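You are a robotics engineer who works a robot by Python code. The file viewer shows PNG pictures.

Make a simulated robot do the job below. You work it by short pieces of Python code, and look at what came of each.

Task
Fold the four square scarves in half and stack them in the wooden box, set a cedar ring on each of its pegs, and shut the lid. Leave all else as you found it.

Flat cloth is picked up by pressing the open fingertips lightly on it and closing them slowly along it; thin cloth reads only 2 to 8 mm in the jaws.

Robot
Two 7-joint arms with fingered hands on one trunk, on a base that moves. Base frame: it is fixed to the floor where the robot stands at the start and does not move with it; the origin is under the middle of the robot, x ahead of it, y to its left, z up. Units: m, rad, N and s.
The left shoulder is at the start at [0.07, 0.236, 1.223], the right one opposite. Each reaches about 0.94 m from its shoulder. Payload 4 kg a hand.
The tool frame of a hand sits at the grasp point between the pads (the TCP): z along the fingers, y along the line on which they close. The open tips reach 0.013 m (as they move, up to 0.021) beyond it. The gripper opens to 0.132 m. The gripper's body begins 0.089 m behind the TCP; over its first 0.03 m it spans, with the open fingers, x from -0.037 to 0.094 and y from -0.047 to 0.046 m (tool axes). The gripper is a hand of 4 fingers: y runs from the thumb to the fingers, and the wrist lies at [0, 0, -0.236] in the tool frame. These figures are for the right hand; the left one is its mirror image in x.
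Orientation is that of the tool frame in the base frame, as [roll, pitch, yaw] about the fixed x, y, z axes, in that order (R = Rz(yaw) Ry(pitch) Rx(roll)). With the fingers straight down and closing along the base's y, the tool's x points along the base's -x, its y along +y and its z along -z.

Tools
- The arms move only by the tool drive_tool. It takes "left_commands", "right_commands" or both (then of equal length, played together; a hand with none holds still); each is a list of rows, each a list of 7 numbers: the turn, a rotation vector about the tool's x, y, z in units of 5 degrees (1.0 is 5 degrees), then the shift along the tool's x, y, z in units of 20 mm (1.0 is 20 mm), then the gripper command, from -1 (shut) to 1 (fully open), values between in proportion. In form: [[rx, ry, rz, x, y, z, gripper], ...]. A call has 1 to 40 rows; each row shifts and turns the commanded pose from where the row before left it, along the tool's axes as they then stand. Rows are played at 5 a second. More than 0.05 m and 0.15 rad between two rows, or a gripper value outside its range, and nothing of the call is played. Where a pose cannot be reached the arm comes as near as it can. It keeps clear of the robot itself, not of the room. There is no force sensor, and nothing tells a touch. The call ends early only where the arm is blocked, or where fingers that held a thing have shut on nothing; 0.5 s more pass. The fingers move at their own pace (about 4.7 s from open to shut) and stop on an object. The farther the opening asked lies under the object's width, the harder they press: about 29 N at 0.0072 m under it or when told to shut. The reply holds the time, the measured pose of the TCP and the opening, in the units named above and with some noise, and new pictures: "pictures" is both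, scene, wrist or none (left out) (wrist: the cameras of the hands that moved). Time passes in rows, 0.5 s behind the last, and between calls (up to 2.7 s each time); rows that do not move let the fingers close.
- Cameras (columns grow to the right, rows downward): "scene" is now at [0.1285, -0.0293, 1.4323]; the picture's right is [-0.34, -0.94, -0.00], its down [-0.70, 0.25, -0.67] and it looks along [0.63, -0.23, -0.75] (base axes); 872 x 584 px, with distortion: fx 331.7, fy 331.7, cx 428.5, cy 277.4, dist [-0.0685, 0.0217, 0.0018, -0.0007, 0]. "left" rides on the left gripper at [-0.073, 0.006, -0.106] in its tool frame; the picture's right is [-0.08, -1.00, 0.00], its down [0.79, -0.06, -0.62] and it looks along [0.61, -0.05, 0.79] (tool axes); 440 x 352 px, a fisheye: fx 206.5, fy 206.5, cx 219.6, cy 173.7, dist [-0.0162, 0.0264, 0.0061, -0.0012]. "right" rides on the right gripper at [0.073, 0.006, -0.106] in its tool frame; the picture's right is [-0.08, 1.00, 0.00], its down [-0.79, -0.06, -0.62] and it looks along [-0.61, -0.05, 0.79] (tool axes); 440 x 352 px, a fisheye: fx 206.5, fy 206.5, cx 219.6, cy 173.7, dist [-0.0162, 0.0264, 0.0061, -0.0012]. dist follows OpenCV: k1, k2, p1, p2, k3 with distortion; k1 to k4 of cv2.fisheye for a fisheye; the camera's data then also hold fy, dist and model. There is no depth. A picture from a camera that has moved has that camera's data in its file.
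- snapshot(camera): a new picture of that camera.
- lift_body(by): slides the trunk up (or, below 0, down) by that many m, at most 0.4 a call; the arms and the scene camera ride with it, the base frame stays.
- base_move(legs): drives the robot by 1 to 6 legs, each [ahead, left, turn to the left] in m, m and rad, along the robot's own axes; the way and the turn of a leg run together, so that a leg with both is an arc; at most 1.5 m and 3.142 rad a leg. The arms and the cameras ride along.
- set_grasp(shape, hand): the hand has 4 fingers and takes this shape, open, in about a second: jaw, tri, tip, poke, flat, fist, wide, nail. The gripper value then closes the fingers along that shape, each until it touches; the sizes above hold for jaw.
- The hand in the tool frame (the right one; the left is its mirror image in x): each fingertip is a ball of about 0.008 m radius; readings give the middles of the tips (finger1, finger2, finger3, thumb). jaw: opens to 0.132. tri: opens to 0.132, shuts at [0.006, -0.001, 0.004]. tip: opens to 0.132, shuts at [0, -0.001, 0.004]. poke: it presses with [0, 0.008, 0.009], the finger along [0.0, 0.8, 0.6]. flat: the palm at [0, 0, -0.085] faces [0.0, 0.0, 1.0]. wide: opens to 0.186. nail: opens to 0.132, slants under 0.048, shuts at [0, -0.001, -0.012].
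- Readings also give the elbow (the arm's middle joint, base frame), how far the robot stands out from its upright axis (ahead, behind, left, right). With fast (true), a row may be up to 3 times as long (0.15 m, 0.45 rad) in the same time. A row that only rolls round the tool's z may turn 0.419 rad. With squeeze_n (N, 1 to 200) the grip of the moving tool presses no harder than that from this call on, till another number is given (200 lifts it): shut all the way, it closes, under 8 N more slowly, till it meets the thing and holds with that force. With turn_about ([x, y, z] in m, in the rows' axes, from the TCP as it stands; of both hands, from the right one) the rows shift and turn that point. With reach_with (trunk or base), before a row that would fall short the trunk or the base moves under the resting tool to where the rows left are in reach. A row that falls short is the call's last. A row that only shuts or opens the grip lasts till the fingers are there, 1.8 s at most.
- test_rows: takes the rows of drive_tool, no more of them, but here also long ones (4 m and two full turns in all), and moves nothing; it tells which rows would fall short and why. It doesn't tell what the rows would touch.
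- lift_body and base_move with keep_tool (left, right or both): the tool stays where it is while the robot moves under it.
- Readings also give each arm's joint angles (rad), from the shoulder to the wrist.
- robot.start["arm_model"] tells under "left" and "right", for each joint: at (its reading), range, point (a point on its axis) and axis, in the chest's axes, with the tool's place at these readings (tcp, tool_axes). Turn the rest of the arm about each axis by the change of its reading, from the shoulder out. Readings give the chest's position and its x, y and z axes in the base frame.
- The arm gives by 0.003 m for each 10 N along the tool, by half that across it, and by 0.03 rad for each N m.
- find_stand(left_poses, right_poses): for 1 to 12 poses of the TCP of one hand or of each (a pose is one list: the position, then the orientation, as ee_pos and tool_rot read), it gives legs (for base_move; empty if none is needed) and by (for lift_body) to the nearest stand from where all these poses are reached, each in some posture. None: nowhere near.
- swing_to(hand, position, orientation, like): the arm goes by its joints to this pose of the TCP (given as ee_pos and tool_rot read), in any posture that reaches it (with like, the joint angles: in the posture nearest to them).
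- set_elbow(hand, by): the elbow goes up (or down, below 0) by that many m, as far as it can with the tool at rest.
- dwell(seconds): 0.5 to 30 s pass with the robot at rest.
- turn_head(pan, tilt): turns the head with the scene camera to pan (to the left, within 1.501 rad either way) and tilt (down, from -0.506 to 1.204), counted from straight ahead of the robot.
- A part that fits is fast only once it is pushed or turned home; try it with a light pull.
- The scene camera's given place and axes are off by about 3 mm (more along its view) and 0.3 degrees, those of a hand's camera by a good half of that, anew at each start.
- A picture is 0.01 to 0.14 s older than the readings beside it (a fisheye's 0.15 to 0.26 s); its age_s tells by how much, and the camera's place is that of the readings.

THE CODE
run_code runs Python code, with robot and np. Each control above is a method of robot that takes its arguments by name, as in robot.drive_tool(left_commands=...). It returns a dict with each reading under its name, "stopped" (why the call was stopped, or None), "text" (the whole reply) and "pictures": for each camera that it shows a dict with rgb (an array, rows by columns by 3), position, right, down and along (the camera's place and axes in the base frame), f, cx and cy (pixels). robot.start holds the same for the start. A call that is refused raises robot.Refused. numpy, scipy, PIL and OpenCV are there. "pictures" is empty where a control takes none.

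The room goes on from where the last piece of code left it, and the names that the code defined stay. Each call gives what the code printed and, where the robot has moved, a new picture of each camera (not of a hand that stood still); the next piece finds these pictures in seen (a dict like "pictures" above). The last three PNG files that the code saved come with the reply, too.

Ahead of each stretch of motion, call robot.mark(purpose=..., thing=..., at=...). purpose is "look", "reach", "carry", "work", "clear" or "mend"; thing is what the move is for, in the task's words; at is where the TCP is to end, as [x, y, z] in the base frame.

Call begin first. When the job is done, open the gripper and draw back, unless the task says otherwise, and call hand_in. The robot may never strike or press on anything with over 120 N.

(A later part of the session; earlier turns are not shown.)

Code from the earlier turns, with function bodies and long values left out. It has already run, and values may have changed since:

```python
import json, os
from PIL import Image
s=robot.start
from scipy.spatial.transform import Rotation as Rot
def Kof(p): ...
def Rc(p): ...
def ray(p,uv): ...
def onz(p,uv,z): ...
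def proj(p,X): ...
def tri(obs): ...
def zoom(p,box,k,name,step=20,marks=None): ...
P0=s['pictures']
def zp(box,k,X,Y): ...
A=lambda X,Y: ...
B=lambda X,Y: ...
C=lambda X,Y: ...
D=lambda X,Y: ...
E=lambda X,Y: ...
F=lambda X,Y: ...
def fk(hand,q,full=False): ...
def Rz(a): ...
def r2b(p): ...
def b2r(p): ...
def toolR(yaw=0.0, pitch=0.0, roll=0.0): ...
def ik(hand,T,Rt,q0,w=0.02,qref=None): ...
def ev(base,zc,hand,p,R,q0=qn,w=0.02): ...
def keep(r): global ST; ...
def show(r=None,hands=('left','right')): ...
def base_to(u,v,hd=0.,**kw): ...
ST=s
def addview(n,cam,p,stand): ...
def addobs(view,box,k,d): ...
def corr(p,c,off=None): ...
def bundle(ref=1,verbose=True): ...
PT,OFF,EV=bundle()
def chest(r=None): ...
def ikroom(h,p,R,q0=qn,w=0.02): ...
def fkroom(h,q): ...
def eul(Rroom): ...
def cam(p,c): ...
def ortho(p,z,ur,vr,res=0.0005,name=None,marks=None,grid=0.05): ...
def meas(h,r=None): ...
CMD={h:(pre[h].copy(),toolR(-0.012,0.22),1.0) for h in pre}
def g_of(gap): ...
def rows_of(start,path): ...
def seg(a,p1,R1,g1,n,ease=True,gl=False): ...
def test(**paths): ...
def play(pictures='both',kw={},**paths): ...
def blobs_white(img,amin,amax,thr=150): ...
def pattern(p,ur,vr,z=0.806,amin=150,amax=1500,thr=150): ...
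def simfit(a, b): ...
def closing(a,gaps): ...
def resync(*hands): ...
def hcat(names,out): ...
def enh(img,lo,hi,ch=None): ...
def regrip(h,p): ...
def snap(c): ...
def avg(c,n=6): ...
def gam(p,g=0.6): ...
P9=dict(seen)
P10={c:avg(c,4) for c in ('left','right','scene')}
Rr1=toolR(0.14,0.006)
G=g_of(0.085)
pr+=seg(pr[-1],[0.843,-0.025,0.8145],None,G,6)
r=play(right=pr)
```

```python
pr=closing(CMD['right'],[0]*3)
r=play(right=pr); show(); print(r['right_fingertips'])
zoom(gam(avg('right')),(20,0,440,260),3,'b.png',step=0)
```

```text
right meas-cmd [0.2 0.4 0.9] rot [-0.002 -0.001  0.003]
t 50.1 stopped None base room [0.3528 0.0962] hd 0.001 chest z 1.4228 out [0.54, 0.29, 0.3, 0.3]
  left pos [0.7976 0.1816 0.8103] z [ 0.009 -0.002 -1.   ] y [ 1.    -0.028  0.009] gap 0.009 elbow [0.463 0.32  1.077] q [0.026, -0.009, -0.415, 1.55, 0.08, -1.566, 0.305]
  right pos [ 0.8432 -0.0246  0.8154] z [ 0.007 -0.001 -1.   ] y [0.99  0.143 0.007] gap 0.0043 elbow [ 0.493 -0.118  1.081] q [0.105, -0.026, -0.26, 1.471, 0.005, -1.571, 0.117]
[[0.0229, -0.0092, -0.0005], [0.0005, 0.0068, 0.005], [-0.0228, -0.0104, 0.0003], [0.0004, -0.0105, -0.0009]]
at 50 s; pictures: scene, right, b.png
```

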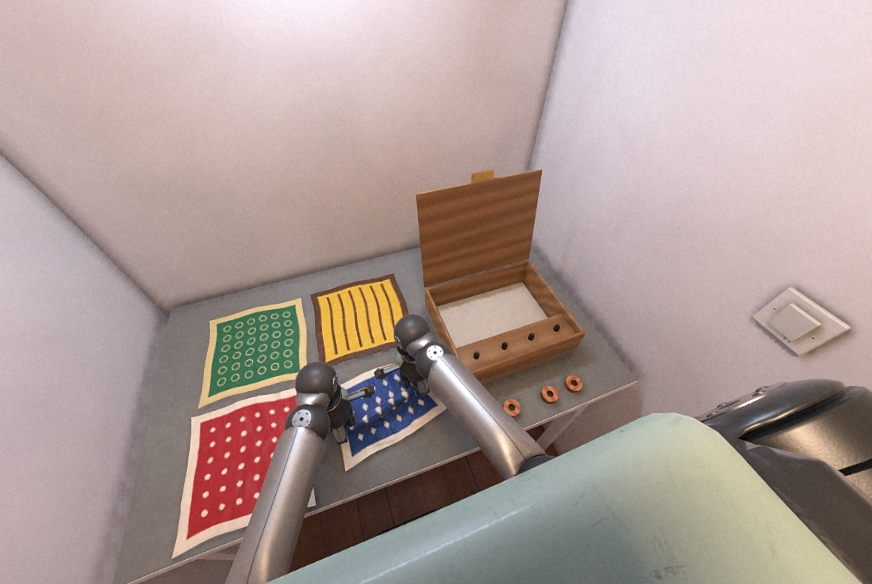

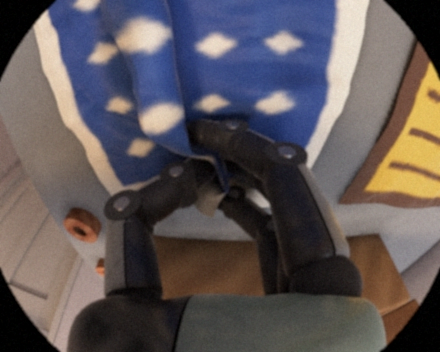

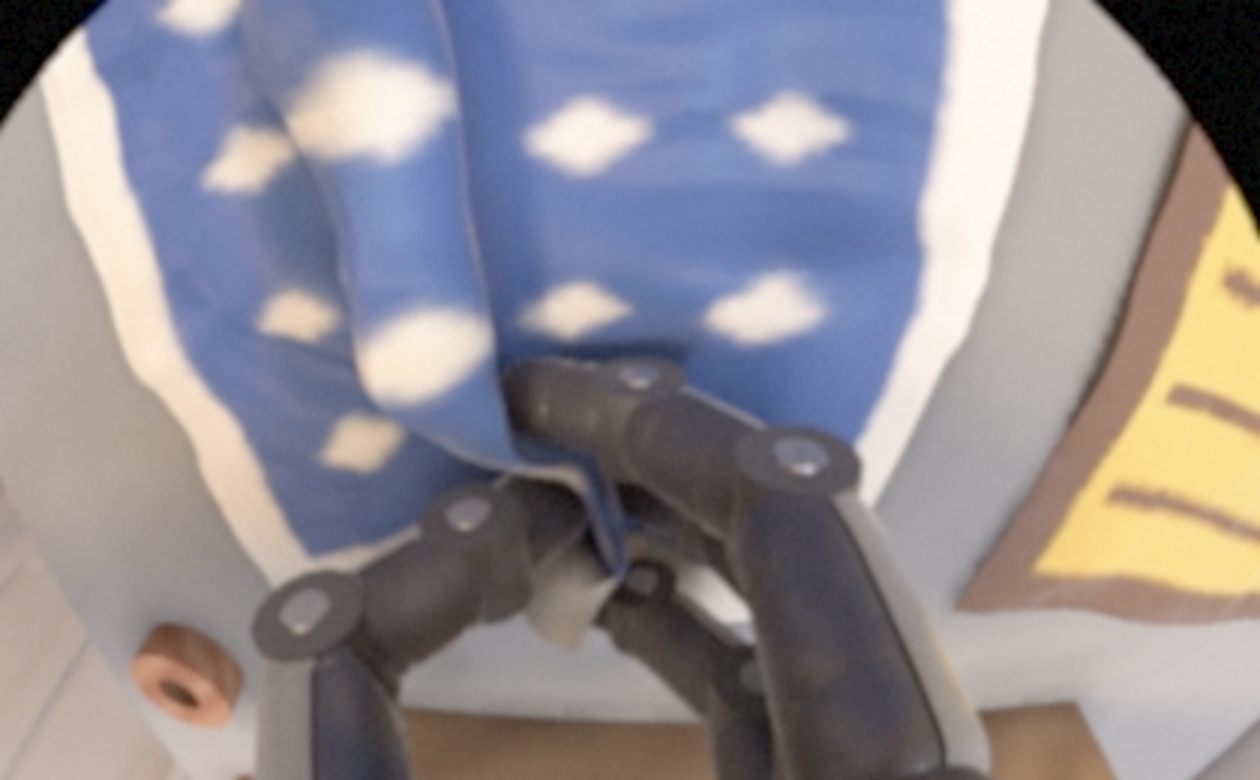

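```python
def spline(a,keys,ease=True):
    """keys: list of (n_rows, pos, R, grip); a smooth curve through them"""
    from scipy.interpolate import CubicSpline
    t=np.cumsum([0]+[k[0] for k in keys]); P=np.array([a[0]]+[k[1] for k in keys],float); Rs=[a[1]]
    for k in keys: Rs.append(Rs[-1] if k[2] is None else k[2])
    W=np.array([Rot.from_matrix(a[1].T@R).as_rotvec() for R in Rs])
    from scipy.interpolate import PchipInterpolator as PC
    fp,fw=PC(t,P),PC(t,W); out=[]; g=a[2]
    for i in range(1,t[-1]+1):
        k=keys[int(np.searchsorted(t,i))-1]; g=g if k[3] is None else k[3]
        out.append((fp(i),a[1]@Rot.from_rotvec(fw(i)).as_matrix(),g))
    return out
robot.mark(purpose='work',thing='blue scarf',at=r2b([0.90,0.182,1.05]).tolist())
pl=spline(CMD['left'],[(4,[0.803,0.182,0.85],toolR(0.0,0.02),-1),(5,[0.83,0.182,0.94],toolR(0,0.12),-1),(7,[0.90,0.182,1.05],toolR(0,0.32),-1)])
pr=spline(CMD['right'],[(4,[0.838,-0.025,0.853],toolR(0.10,0.02),-1),(5,[0.845,-0.027,0.94],toolR(0.04,0.12),-1),(7,[0.90,-0.028,1.05],toolR(0,0.32),-1)])
test(left=pl,right=pr)
r=play(left=pl,right=pr); show(); print(r['left_fingertips'],r['right_fingertips'])
```

```text
every row is in reach
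left fingertips at the last pose, as now bent (base frame): [[0.894, 0.108, 1.045], [0.909, 0.13, 1.044], [0.905, 0.153, 1.047], [0.892, 0.131, 1.041]]
right fingertips at the last pose, as now bent (base frame): [[0.89, -0.057, 1.047], [0.905, -0.081, 1.048], [0.885, -0.103, 1.047], [0.887, -0.08, 1.048]]
left meas-cmd [-0.  -0.2 -1.9] rot [-0.003 -0.002  0.001]
right meas-cmd [ 0.7  0.2 -0.2] rot [ 0.004  0.001 -0.002]
t 53.9 stopped None base room [0.3528 0.0962] hd 0.001 chest z 1.4229 out [0.58, 0.29, 0.31, 0.31]
  left pos [0.9    0.1818 1.0481] z [ 0.316 -0.002 -0.949] y [0.949 0.002 0.316] gap 0.0057 elbow [0.549 0.338 1.097] q [0.284, 0.045, -0.475, 1.941, 0.086, -1.883, 0.393]
  right pos [ 0.9007 -0.0278  1.0498] z [ 0.313  0.003 -0.95 ] y [ 0.95  -0.003  0.313] gap 0.0014 elbow [ 0.535 -0.142  1.092] q [0.23, 0.051, -0.333, 1.997, 0.059, -1.892, 0.286]
[[-0.0232, -0.0129, -0.0024], [0.0, 0.0007, 0.0055], [0.0228, -0.0061, -0.0013], [0.0, -0.0147, 0.0009]] [[0.0226, -0.0109, 0.0008], [-0.0006, 0.0084, 0.0067], [-0.0235, -0.0139, -0.0019], [-0.0005, -0.0062, -0.0021]]
at 54 s; pictures: scene, right, left
```

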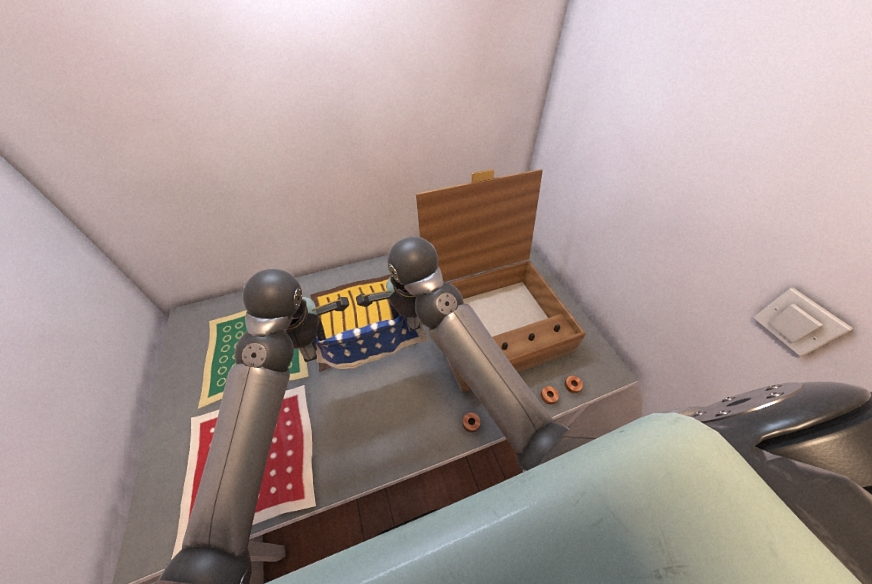

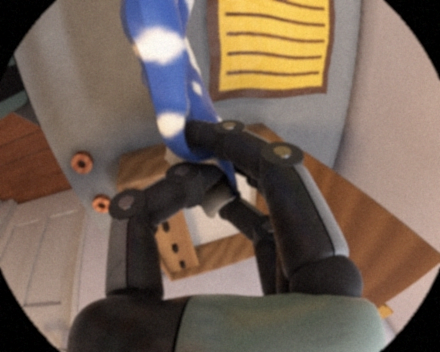

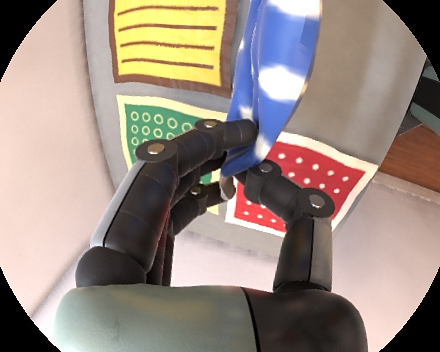

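```python
P11={c:avg(c,4) for c in ('left','right','scene')}
zoom(gam(P11['scene'],.8),(290,280,450,390),8,'a.png',step=20)
zoom(gam(P11['left'],.8),(130,0,350,240),4,'t1.png',step=0); zoom(gam(P11['right'],.7),(90,0,310,240),4,'t2.png',step=0); hcat(['t1.png','t2.png'],'b.png')
im=Image.open('a.png'); im.load(); im.save('a.png')
```

```text
at 54 s; pictures: b.png, a.png
```

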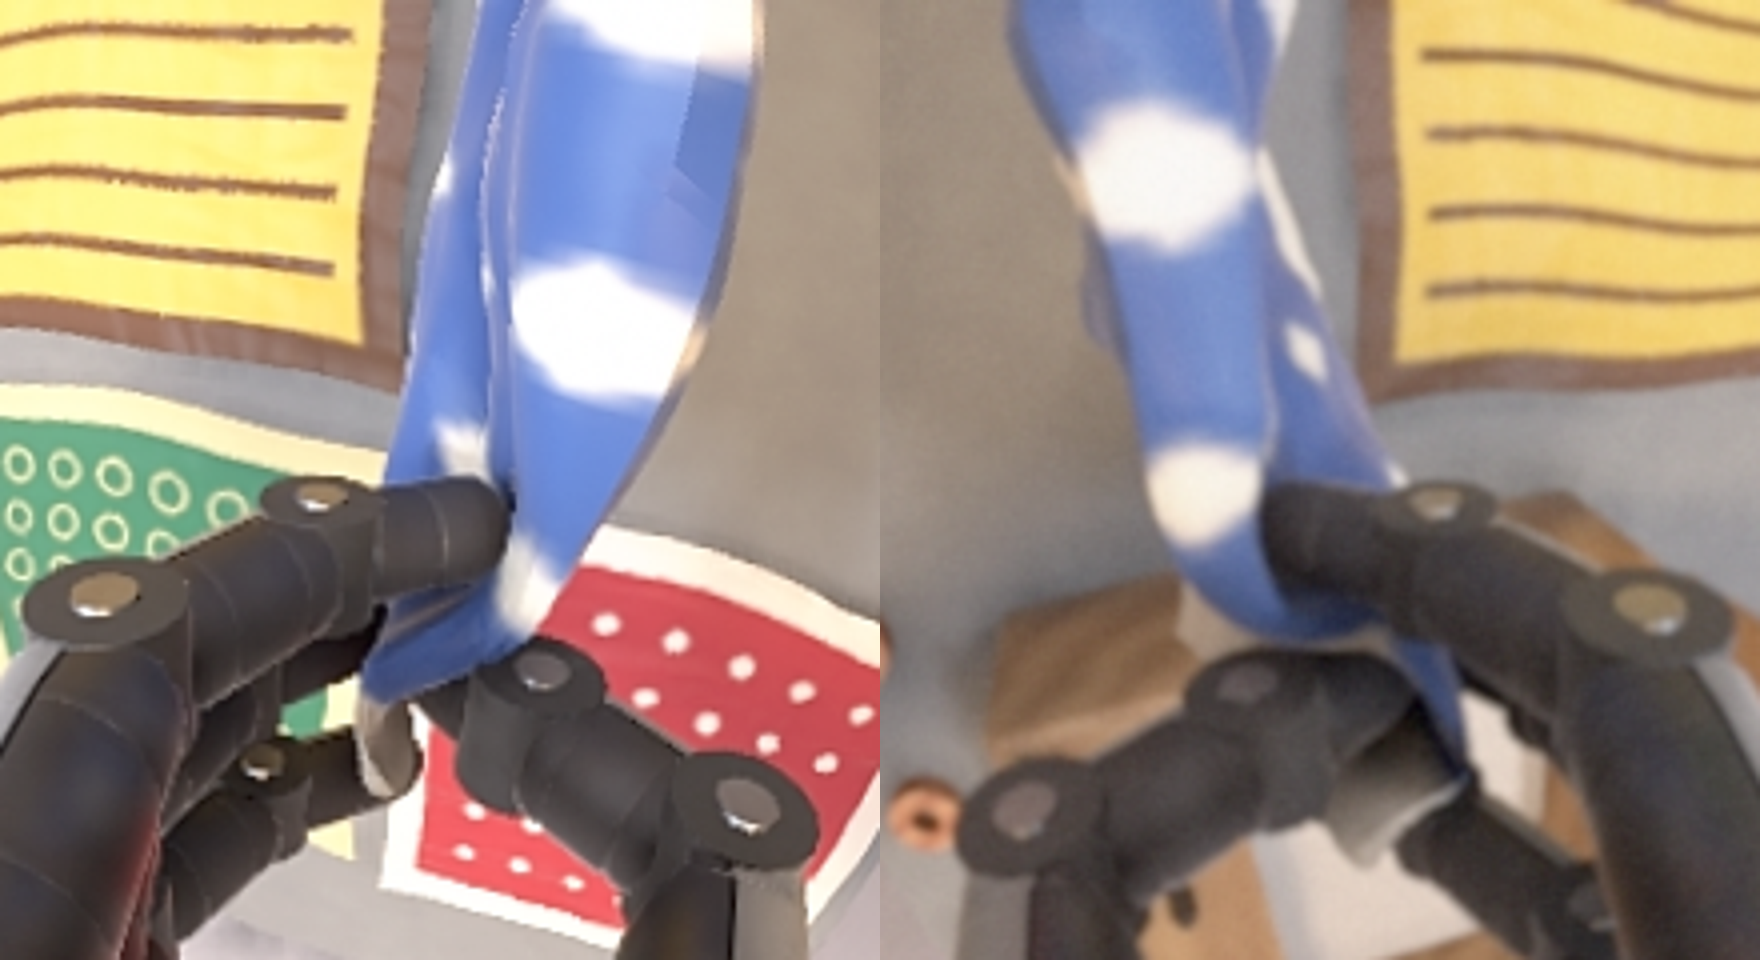

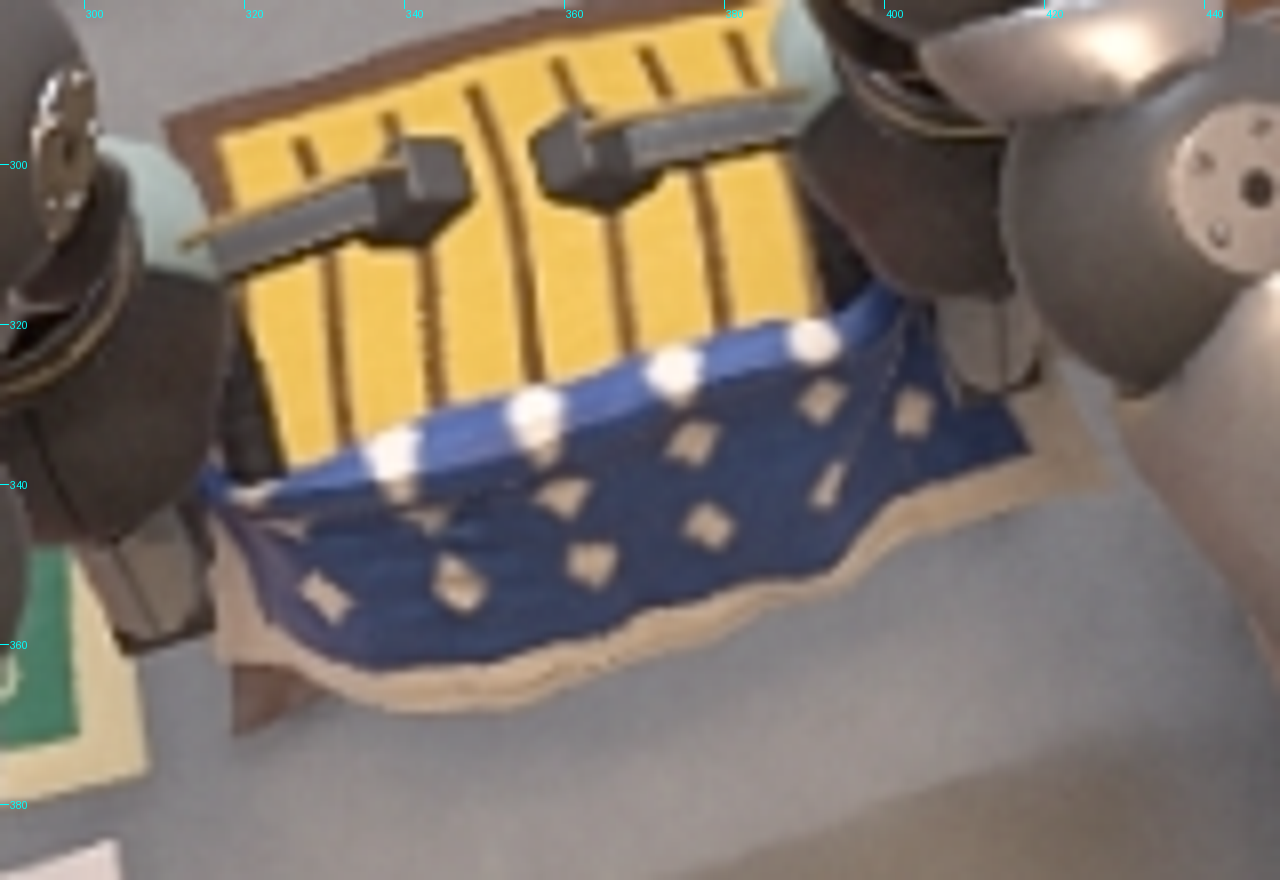

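```python
def go(u,v,hd=0.):
    b0=np.array(ST['robot x, y, heading']); r=base_to(u,v,hd); b1=np.array(r['robot x, y, heading']); M=Rz(b1[2]-b0[2])
    for h in CMD:
        p,R,g=CMD[h]; CMD[h]=(M@(p-b2r([b0[0],b0[1],0]))+b2r([b1[0],b1[1],0]),M@R,g)
        print(h,'meas-cmd',((meas(h)[0]-CMD[h][0])*1000).round(1))
    return r
def onu(p,uv,u):
    d=b2r(ray(p,uv)[0]); o=b2r(p['position']); return o+d*(u-o[0])/d[0]
print('hem',onu(cam(P11['scene'],'scene'),(352,367.5),0.885),onu(cam(P11['scene'],'scene'),(428,340),0.90))
robot.mark(purpose='carry',thing='blue scarf',at=r2b([0.95,-0.196,0.83]).tolist())
go(0.40,-0.16); show()
```

```text
hem [0.885  0.1173 0.9109] [ 0.9    -0.0793  0.9026]
left meas-cmd [-5.2 -5.9 -2.4]
right meas-cmd [-5.4 -5.8 -0.2]
t 56.9 stopped None base room [ 0.405  -0.1574] hd -0.003 chest z 1.423 out [0.58, 0.29, 0.3, 0.31]
  left pos [ 0.9473 -0.0797  1.0476] z [ 0.315 -0.005 -0.949] y [ 0.949 -0.006  0.315] gap 0.0057 elbow [0.597 0.08  1.097] q [0.284, 0.045, -0.475, 1.941, 0.086, -1.883, 0.393]
  right pos [ 0.9463 -0.2896  1.0498] z [ 0.314  0.    -0.949] y [ 0.949 -0.008  0.314] gap 0.0014 elbow [ 0.58  -0.4    1.092] q [0.229, 0.051, -0.332, 1.997, 0.059, -1.892, 0.284]
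at 57 s; pictures: scene, right, left
```

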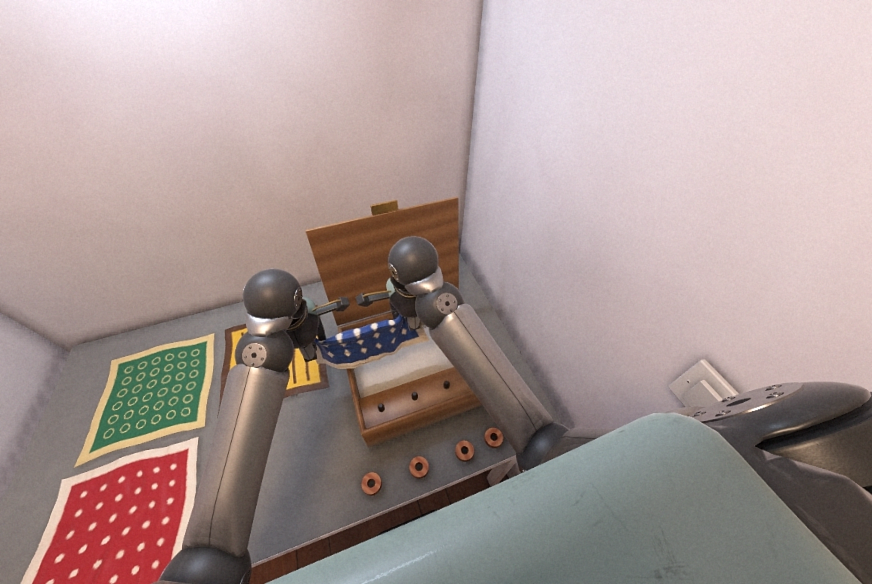

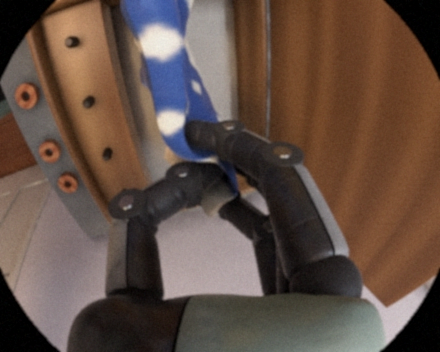

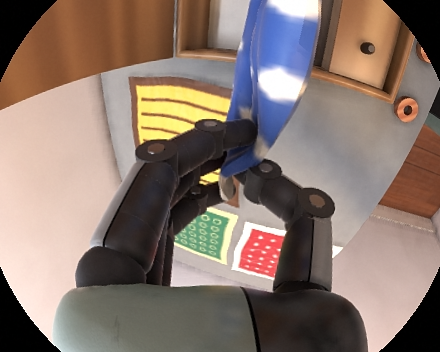

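```python
def go(u,v,hd=0.):
    offs={h:(meas(h)[1].T@(CMD[h][0]-meas(h)[0]),meas(h)[1].T@CMD[h][1]) for h in CMD}
    r=base_to(u,v,hd)
    for h in CMD:
        p,R=meas(h); CMD[h]=(p+R@offs[h][0],R@offs[h][1],CMD[h][2])
    return r
resync()
P12={c:avg(c,4) for c in ('left','right','scene')}
def overlay(p,names,box,k,name,extra=[]):
    zoom(gam(p,.8),box,k,name,marks=proj(p,np.array([r2b(PT[n]) for n in names]+[r2b(e) for e in extra])))
BX=['FLt','FRt','BLt','BRt','FLb','p1','p2','p3','p4','r1','r2','r3','r4','lidL','lidR','tabL','tabR','shR','flBR']
overlay(cam(P12['scene'],'scene'),BX,(280,190,540,510),4,'a.png')
overlay(cam(P12['right'],'right'),BX,(0,0,440,330),3,'b.png')
overlay(cam(P12['left'],'left'),BX,(120,0,440,200),4,'c.png')
```

```text
at 57 s; pictures: a.png, b.png, c.png
```

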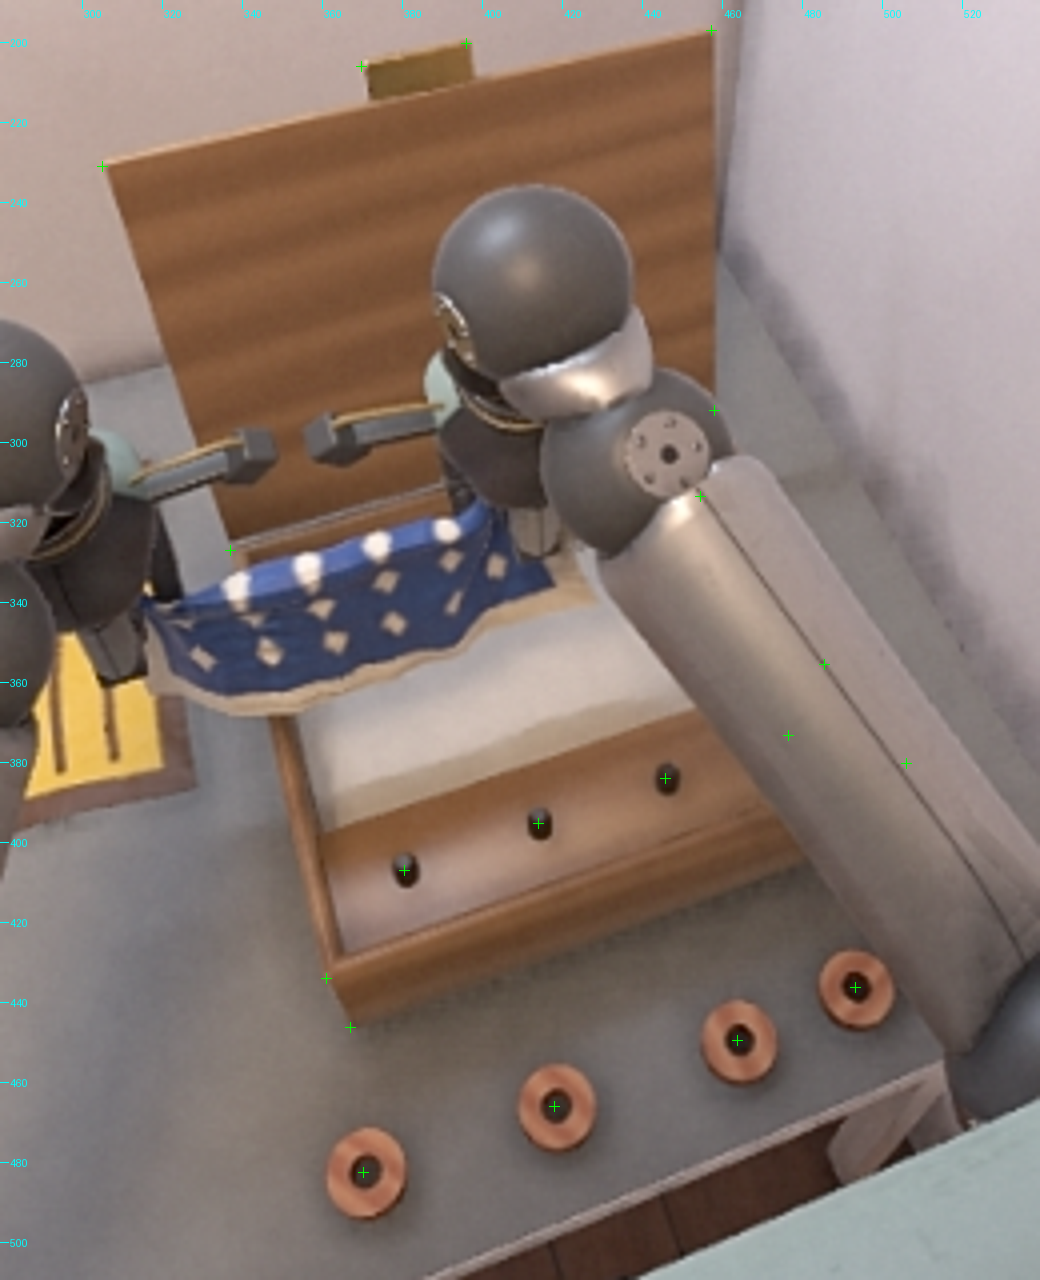

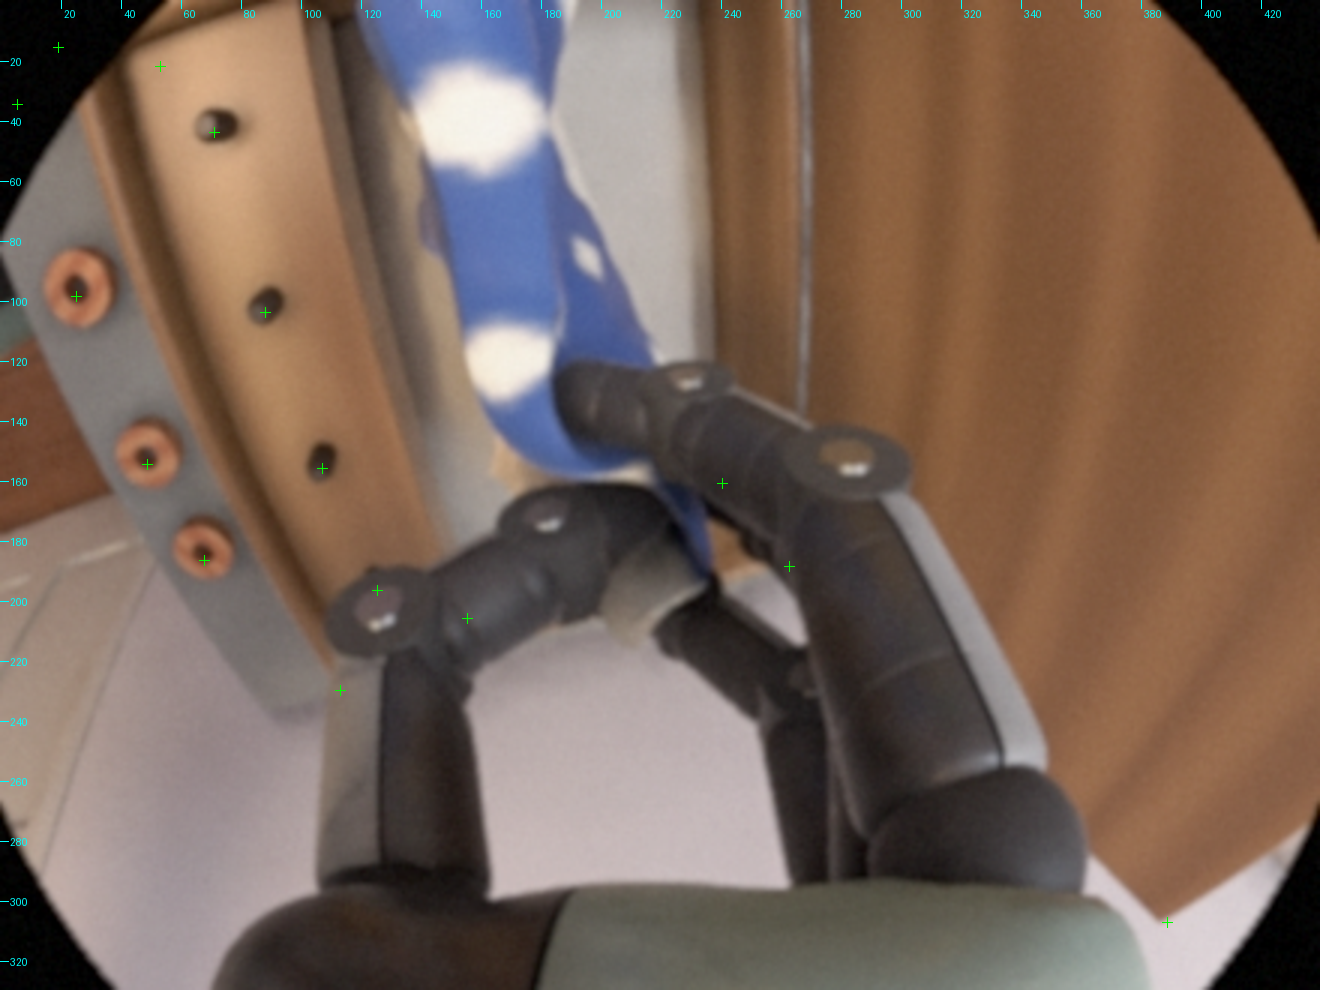

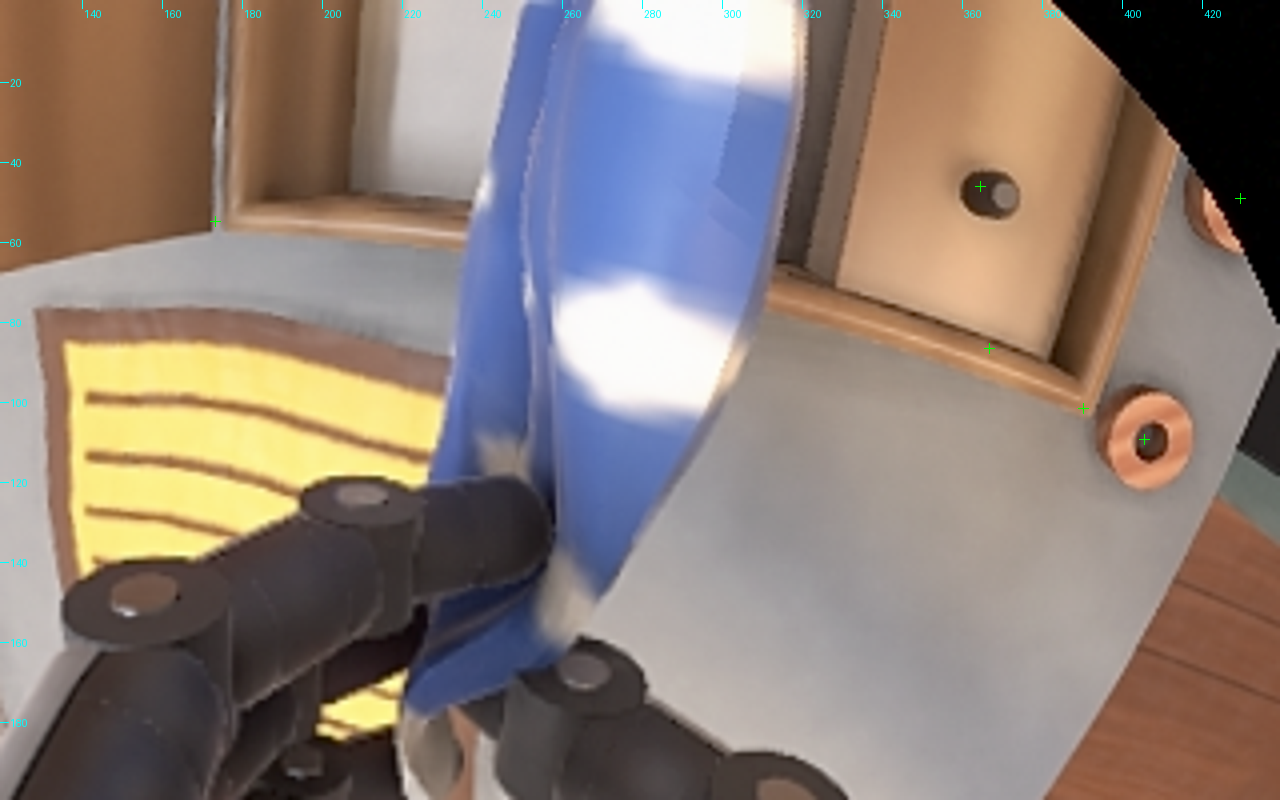

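```python
def toolpt(h,uv,x):
    sg=1 if h=='right' else -1
    p=dict(P0[h]); p['position']=np.array([sg*0.073,0.006,-0.106]); 
    Rt=Rot.from_euler('xyz',s[h+'_tool_rot']).as_matrix(); R=Rc(P0[h])@Rt; p['right'],p['down'],p['along']=R
    d=ray(p,uv)[0]; o=p['position']; return o+d*(x-o[0])/d[0]
for n,uv,x in (('thumb knuckle shut',(317,201),-0.011),('0.045',(330,210),-0.011),('0.10',(345,213),-0.011),('open',(335,209),-0.011),('thumb dist shut',(266,168),-0.009),('0.045',(288,169),-0.009),('finger knuckle shut',(155,149),-0.034),('0.045',(96,154),-0.034),('0.1',(75,160),-0.034),('open',(79,158),-0.034)):
    print(n,toolpt('left',uv,x))
def lay(h,v,dz=0.,du=0.):
    return spline(CMD[h],[(6,[0.995+du,v+0.012,1.04+dz],toolR(0,0.42),-1),(5,[1.04+du,v,0.975+dz],toolR(0,0.5),-1),(3,[1.04+du,v,0.938+dz],None,-1),(3,[1.018+du,v,0.908+dz],toolR(0,0.48),-1),(4,[0.975+du,v,0.872+dz],toolR(0,0.38),-1),(5,[0.930+du,v,0.843+dz],toolR(0,0.22),-1)])
pl=lay('left',-0.188); pr=lay('right',-0.399); test(left=pl,right=pr)
```

```text
thumb knuckle shut [-0.011  -0.0453 -0.0431]
0.045 [-0.011  -0.0505 -0.049 ]
0.10 [-0.011  -0.0587 -0.051 ]
open [-0.011  -0.0537 -0.0483]
thumb dist shut [-0.009  -0.0245 -0.0164]
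0.045 [-0.009  -0.0378 -0.0158]
finger knuckle shut [-0.034   0.0265 -0.0438]
0.045 [-0.034   0.0492 -0.0486]
0.1 [-0.034   0.0566 -0.053 ]
open [-0.034   0.0555 -0.0516]
every row is in reach
left fingertips at the last pose, as now bent (base frame): [[0.903, -0.263, 0.842], [0.919, -0.241, 0.839], [0.912, -0.218, 0.843], [0.903, -0.24, 0.839]]
right fingertips at the last pose, as now bent (base frame): [[0.896, -0.428, 0.841], [0.914, -0.452, 0.839], [0.89, -0.474, 0.842], [0.899, -0.451, 0.844]]
at 57 s; pictures: scene
```

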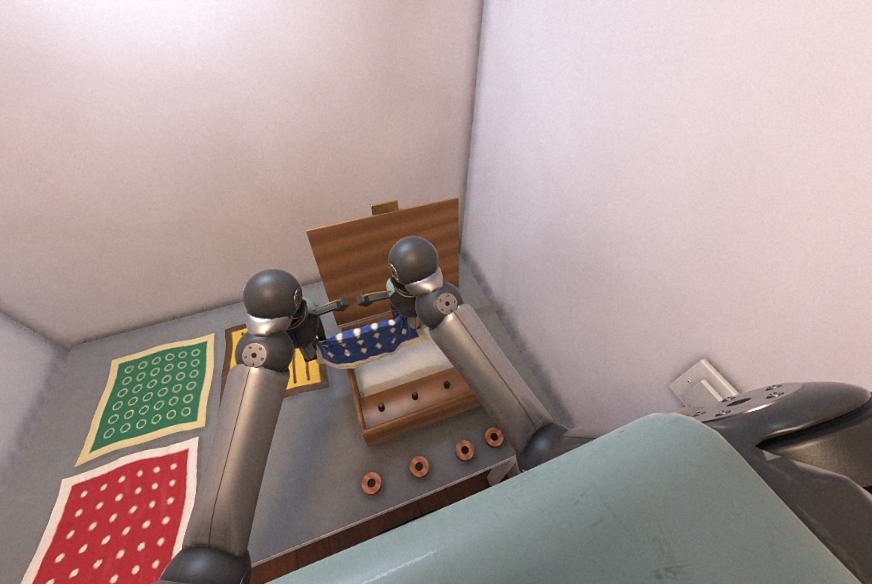

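```python
def lay1(h,v,dz=0.):
    return spline(CMD[h],[(6,[0.99,v+0.012,1.05],toolR(0,0.42),-1),(5,[1.035,v,0.99+dz],toolR(0,0.5),-1),(4,[1.04,v,0.945+dz],None,-1)])
r=play(left=lay1('left',-0.188),right=lay1('right',-0.399)); show()
P13={c:avg(c,4) for c in ('left','right','scene')}
zoom(gam(P13['scene'],.8),(320,270,500,420),6,'a.png')
```

```text
left meas-cmd [-0.2  0.6  0. ] rot [0.004 0.001 0.002]
right meas-cmd [0.2 0.6 0.2] rot [ 0.     0.005 -0.005]
t 60.5 stopped None base room [ 0.4049 -0.1573] hd -0.003 chest z 1.423 out [0.66, 0.29, 0.3, 0.3]
  left pos [ 1.0398 -0.1874  0.945 ] z [ 0.478  0.005 -0.878] y [0.878 0.    0.478] gap 0.0056 elbow [0.655 0.05  1.127] q [0.487, -0.016, -0.785, 1.361, 0.127, -1.365, 0.663]
  right pos [ 1.0402 -0.3984  0.9452] z [ 0.475 -0.002 -0.88 ] y [ 0.88  -0.004  0.475] gap 0.0014 elbow [ 0.57  -0.389  1.089] q [0.197, -0.01, 0.01, 1.648, 0.037, -1.346, -0.047]
at 61 s; pictures: scene, right, left, a.png
```

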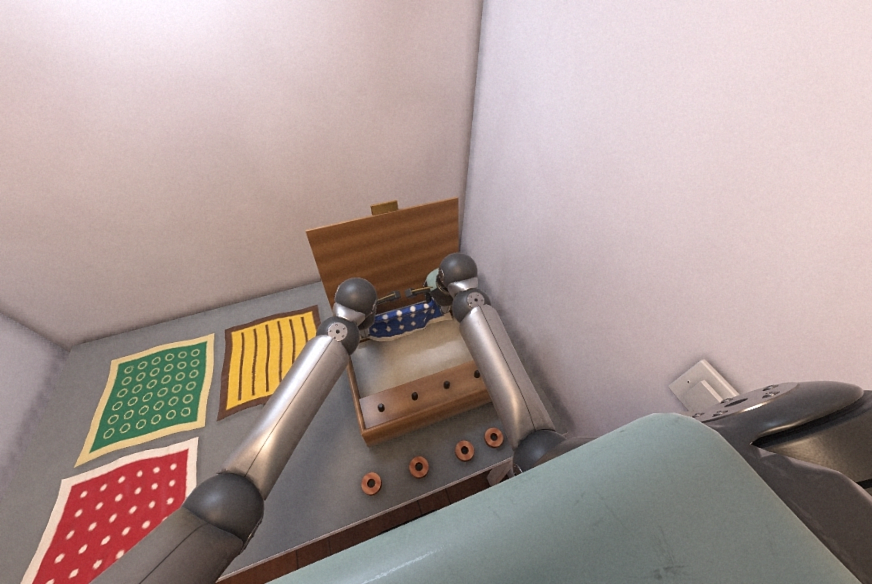

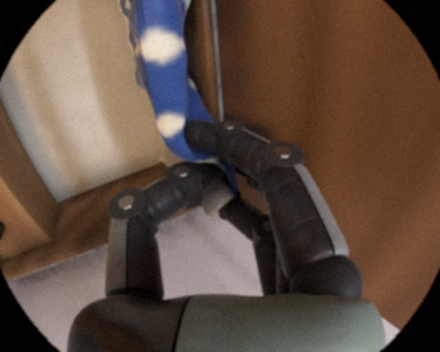

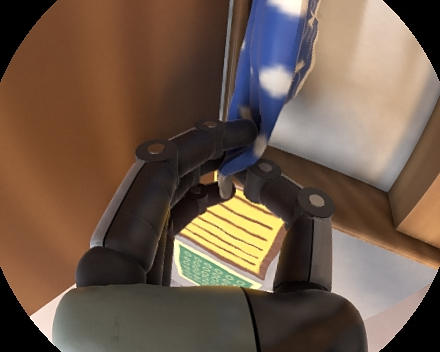

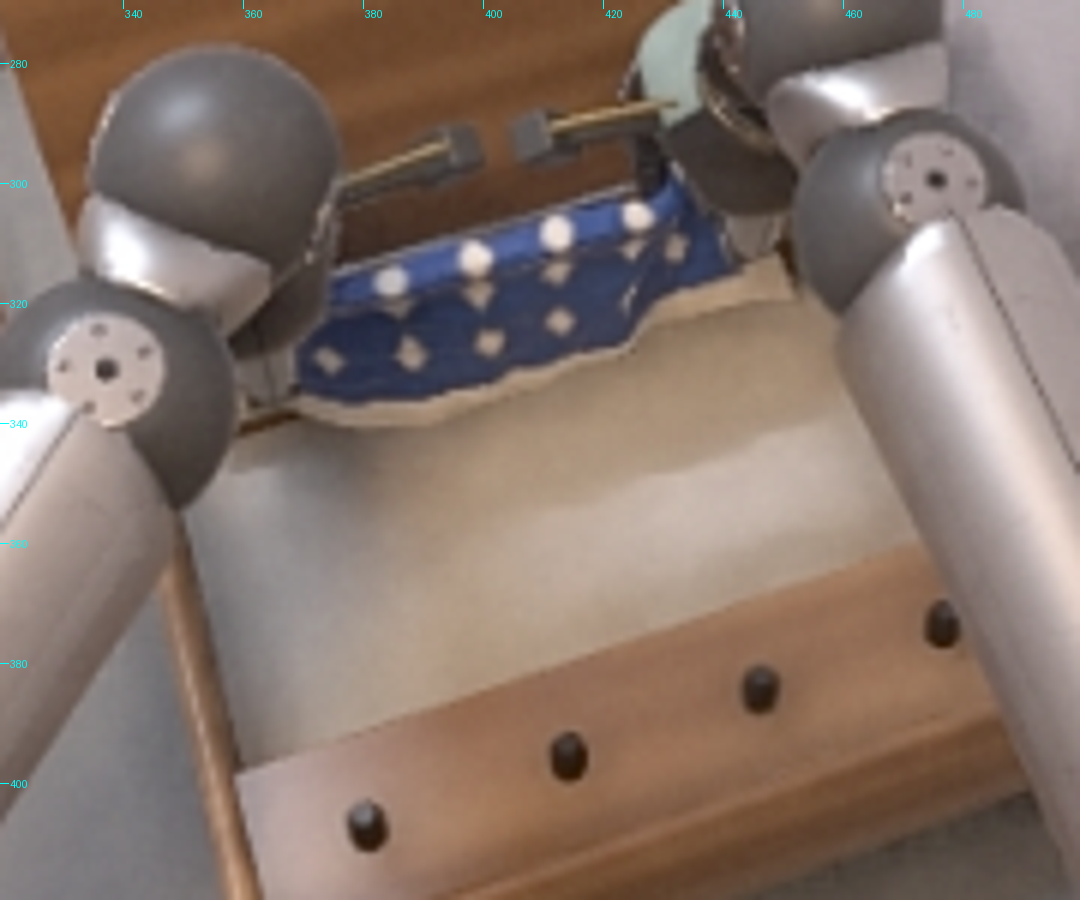

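```python
pS=cam(P13['scene'],'scene')
for u in (1.01,1.025,1.04): print(u,onu(pS,(385,340.5),u),onu(pS,(415,330),u),onu(pS,(451,319.5),u))
zoom(gam(P13['left'],.8),(170,0,390,240),4,'t1.png',step=0); zoom(gam(P13['right'],.7),(70,0,290,240),4,'t2.png',step=0); hcat(['t1.png','t2.png'],'b.png')
show()
```

```text
1.01 [ 1.01   -0.2403  0.8564] [ 1.01   -0.3258  0.8626] [ 1.01   -0.4328  0.8594]
1.025 [ 1.025  -0.242   0.8321] [ 1.025  -0.3302  0.8385] [ 1.025  -0.4405  0.8352]
1.04 [ 1.04   -0.2437  0.8078] [ 1.04   -0.3345  0.8144] [ 1.04   -0.4482  0.8111]
t 60.5 stopped None base room [ 0.4049 -0.1573] hd -0.003 chest z 1.423 out [0.66, 0.29, 0.3, 0.3]
  left pos [ 1.0398 -0.1874  0.945 ] z [ 0.478  0.005 -0.878] y [0.878 0.    0.478] gap 0.0056 elbow [0.655 0.05  1.127] q [0.487, -0.016, -0.785, 1.361, 0.127, -1.365, 0.663]
  right pos [ 1.0402 -0.3984  0.9452] z [ 0.475 -0.002 -0.88 ] y [ 0.88  -0.004  0.475] gap 0.0014 elbow [ 0.57  -0.389  1.089] q [0.197, -0.01, 0.01, 1.648, 0.037, -1.346, -0.047]
at 61 s; pictures: b.png
```

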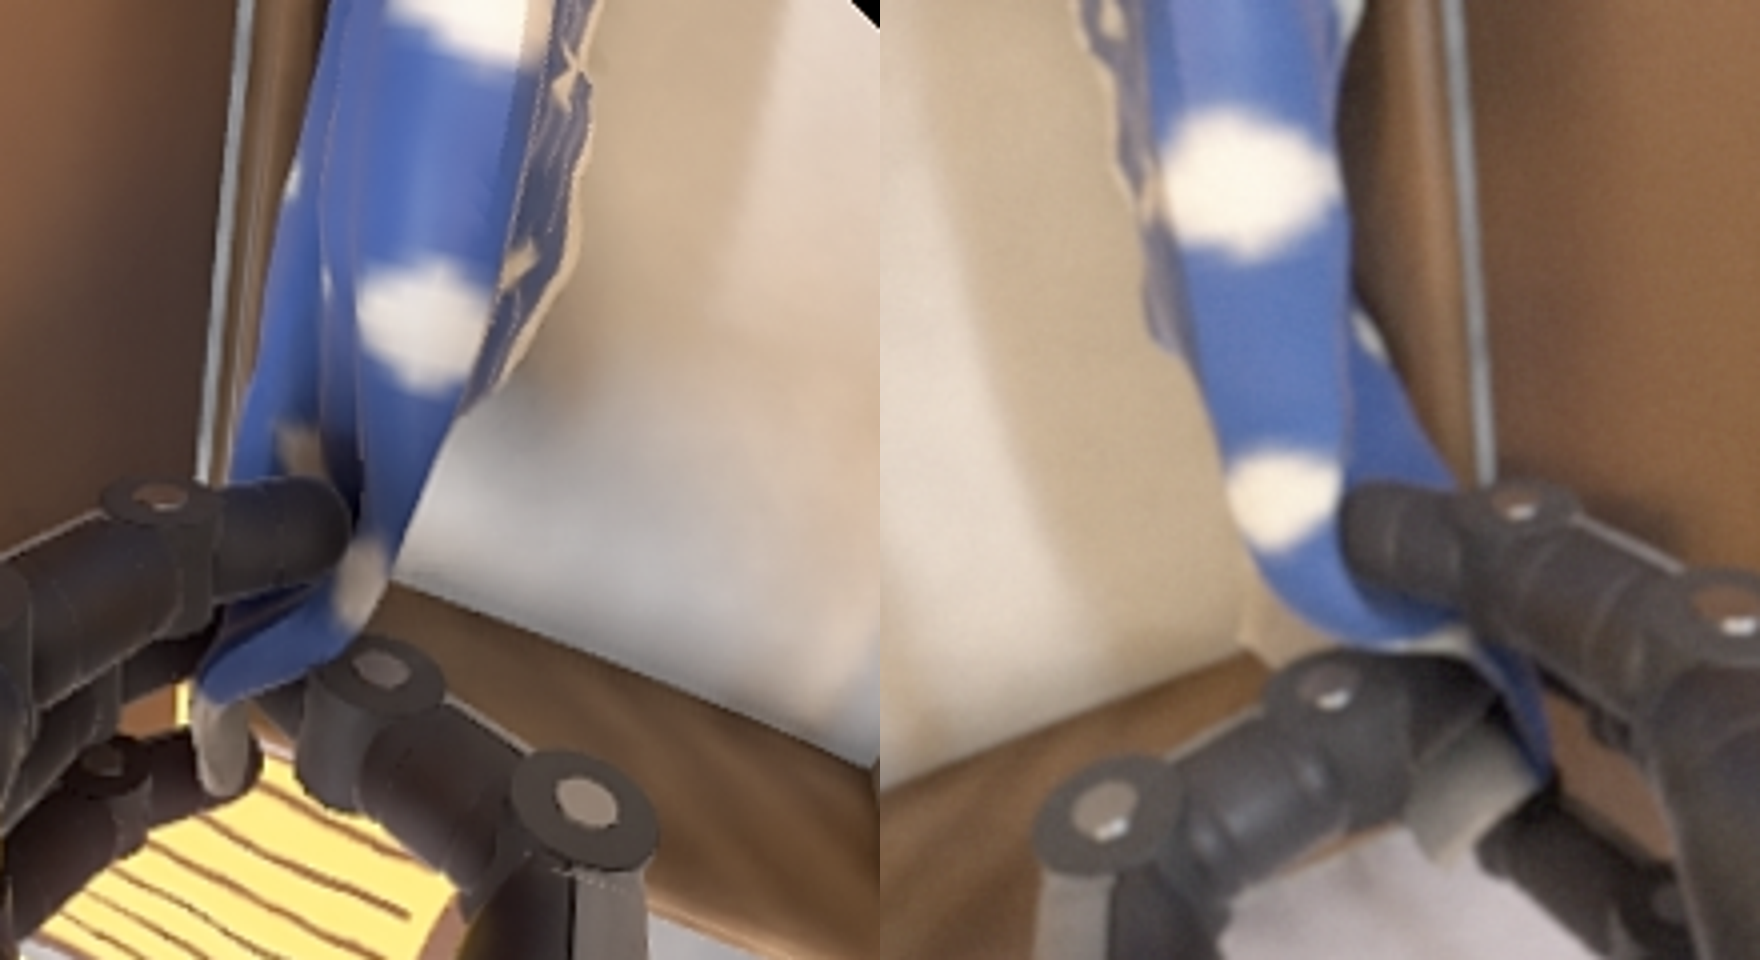

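```python
print('right corner',b2r(tri([(pS,(451,319.5)),(cam(P13['right'],'right'),(159.5,160))])[0]))
def lay2(h,v,dz=0.):
    return spline(CMD[h],[(3,[1.038,v,0.922+dz],toolR(0,0.5),-1),(3,[1.015,v,0.897+dz],toolR(0,0.44),-1),(4,[0.975,v,0.868+dz],toolR(0,0.28),-1),(5,[0.936,v,0.842+dz],toolR(0,0.04),-1)])
robot.mark(purpose='carry',thing='blue scarf',at=r2b([0.936,-0.188,0.842]).tolist())
pl=lay2('left',-0.188); pr=lay2('right',-0.399)
r=play(left=pl,right=pr); show()
P14={c:avg(c,4) for c in ('left','right','scene')}
zoom(gam(P14['scene'],.8),(320,280,500,430),6,'a.png')
def both(P,name='b.png',k=2):
    zoom(gam(P['left'],.8),(0,0,440,300),k,'t1.png',step=0); zoom(gam(P['right'],.7),(0,0,440,300),k,'t2.png',step=0); hcat(['t1.png','t2.png'],name)
def hcat(names,out):
    ims=[Image.open(n).copy() for n in names]; W=Image.new('RGB',(sum(i.width for i in ims),max(i.height for i in ims))); x=0
    for i in ims: W.paste(i,(x,0)); x+=i.width
    for n in names: os.remove(n)
    W.save(out)
both(P14)
zoom(gam(P14['scene'],.8),(320,280,500,430),6,'a.png')
```

```text
right corner [ 1.016  -0.4365  0.851 ]
left meas-cmd [-0.6 -0.6 -0.1] rot [ 0.002 -0.002 -0.004]
right meas-cmd [-0.1  0.4  0.1] rot [ 0.002 -0.002 -0.005]
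t 64.8 stopped None base room [ 0.4049 -0.1573] hd -0.003 chest z 1.4231 out [0.58, 0.29, 0.3, 0.29]
  left pos [ 0.9354 -0.1886  0.8419] z [ 0.042  0.002 -0.999] y [ 0.999 -0.004  0.042] gap 0.0054 elbow [0.629 0.008 1.119] q [0.393, -0.161, -0.485, 1.133, -0.398, -1.51, 0.906]
  right pos [ 0.9359 -0.3986  0.8421] z [ 0.042  0.002 -0.999] y [ 0.999 -0.005  0.042] gap 0.0009 elbow [ 0.563 -0.393  1.087] q [0.175, 0.0, 0.003, 1.468, 0.037, -1.597, -0.038]
at 65 s; pictures: scene, right, left, b.png, a.png
```

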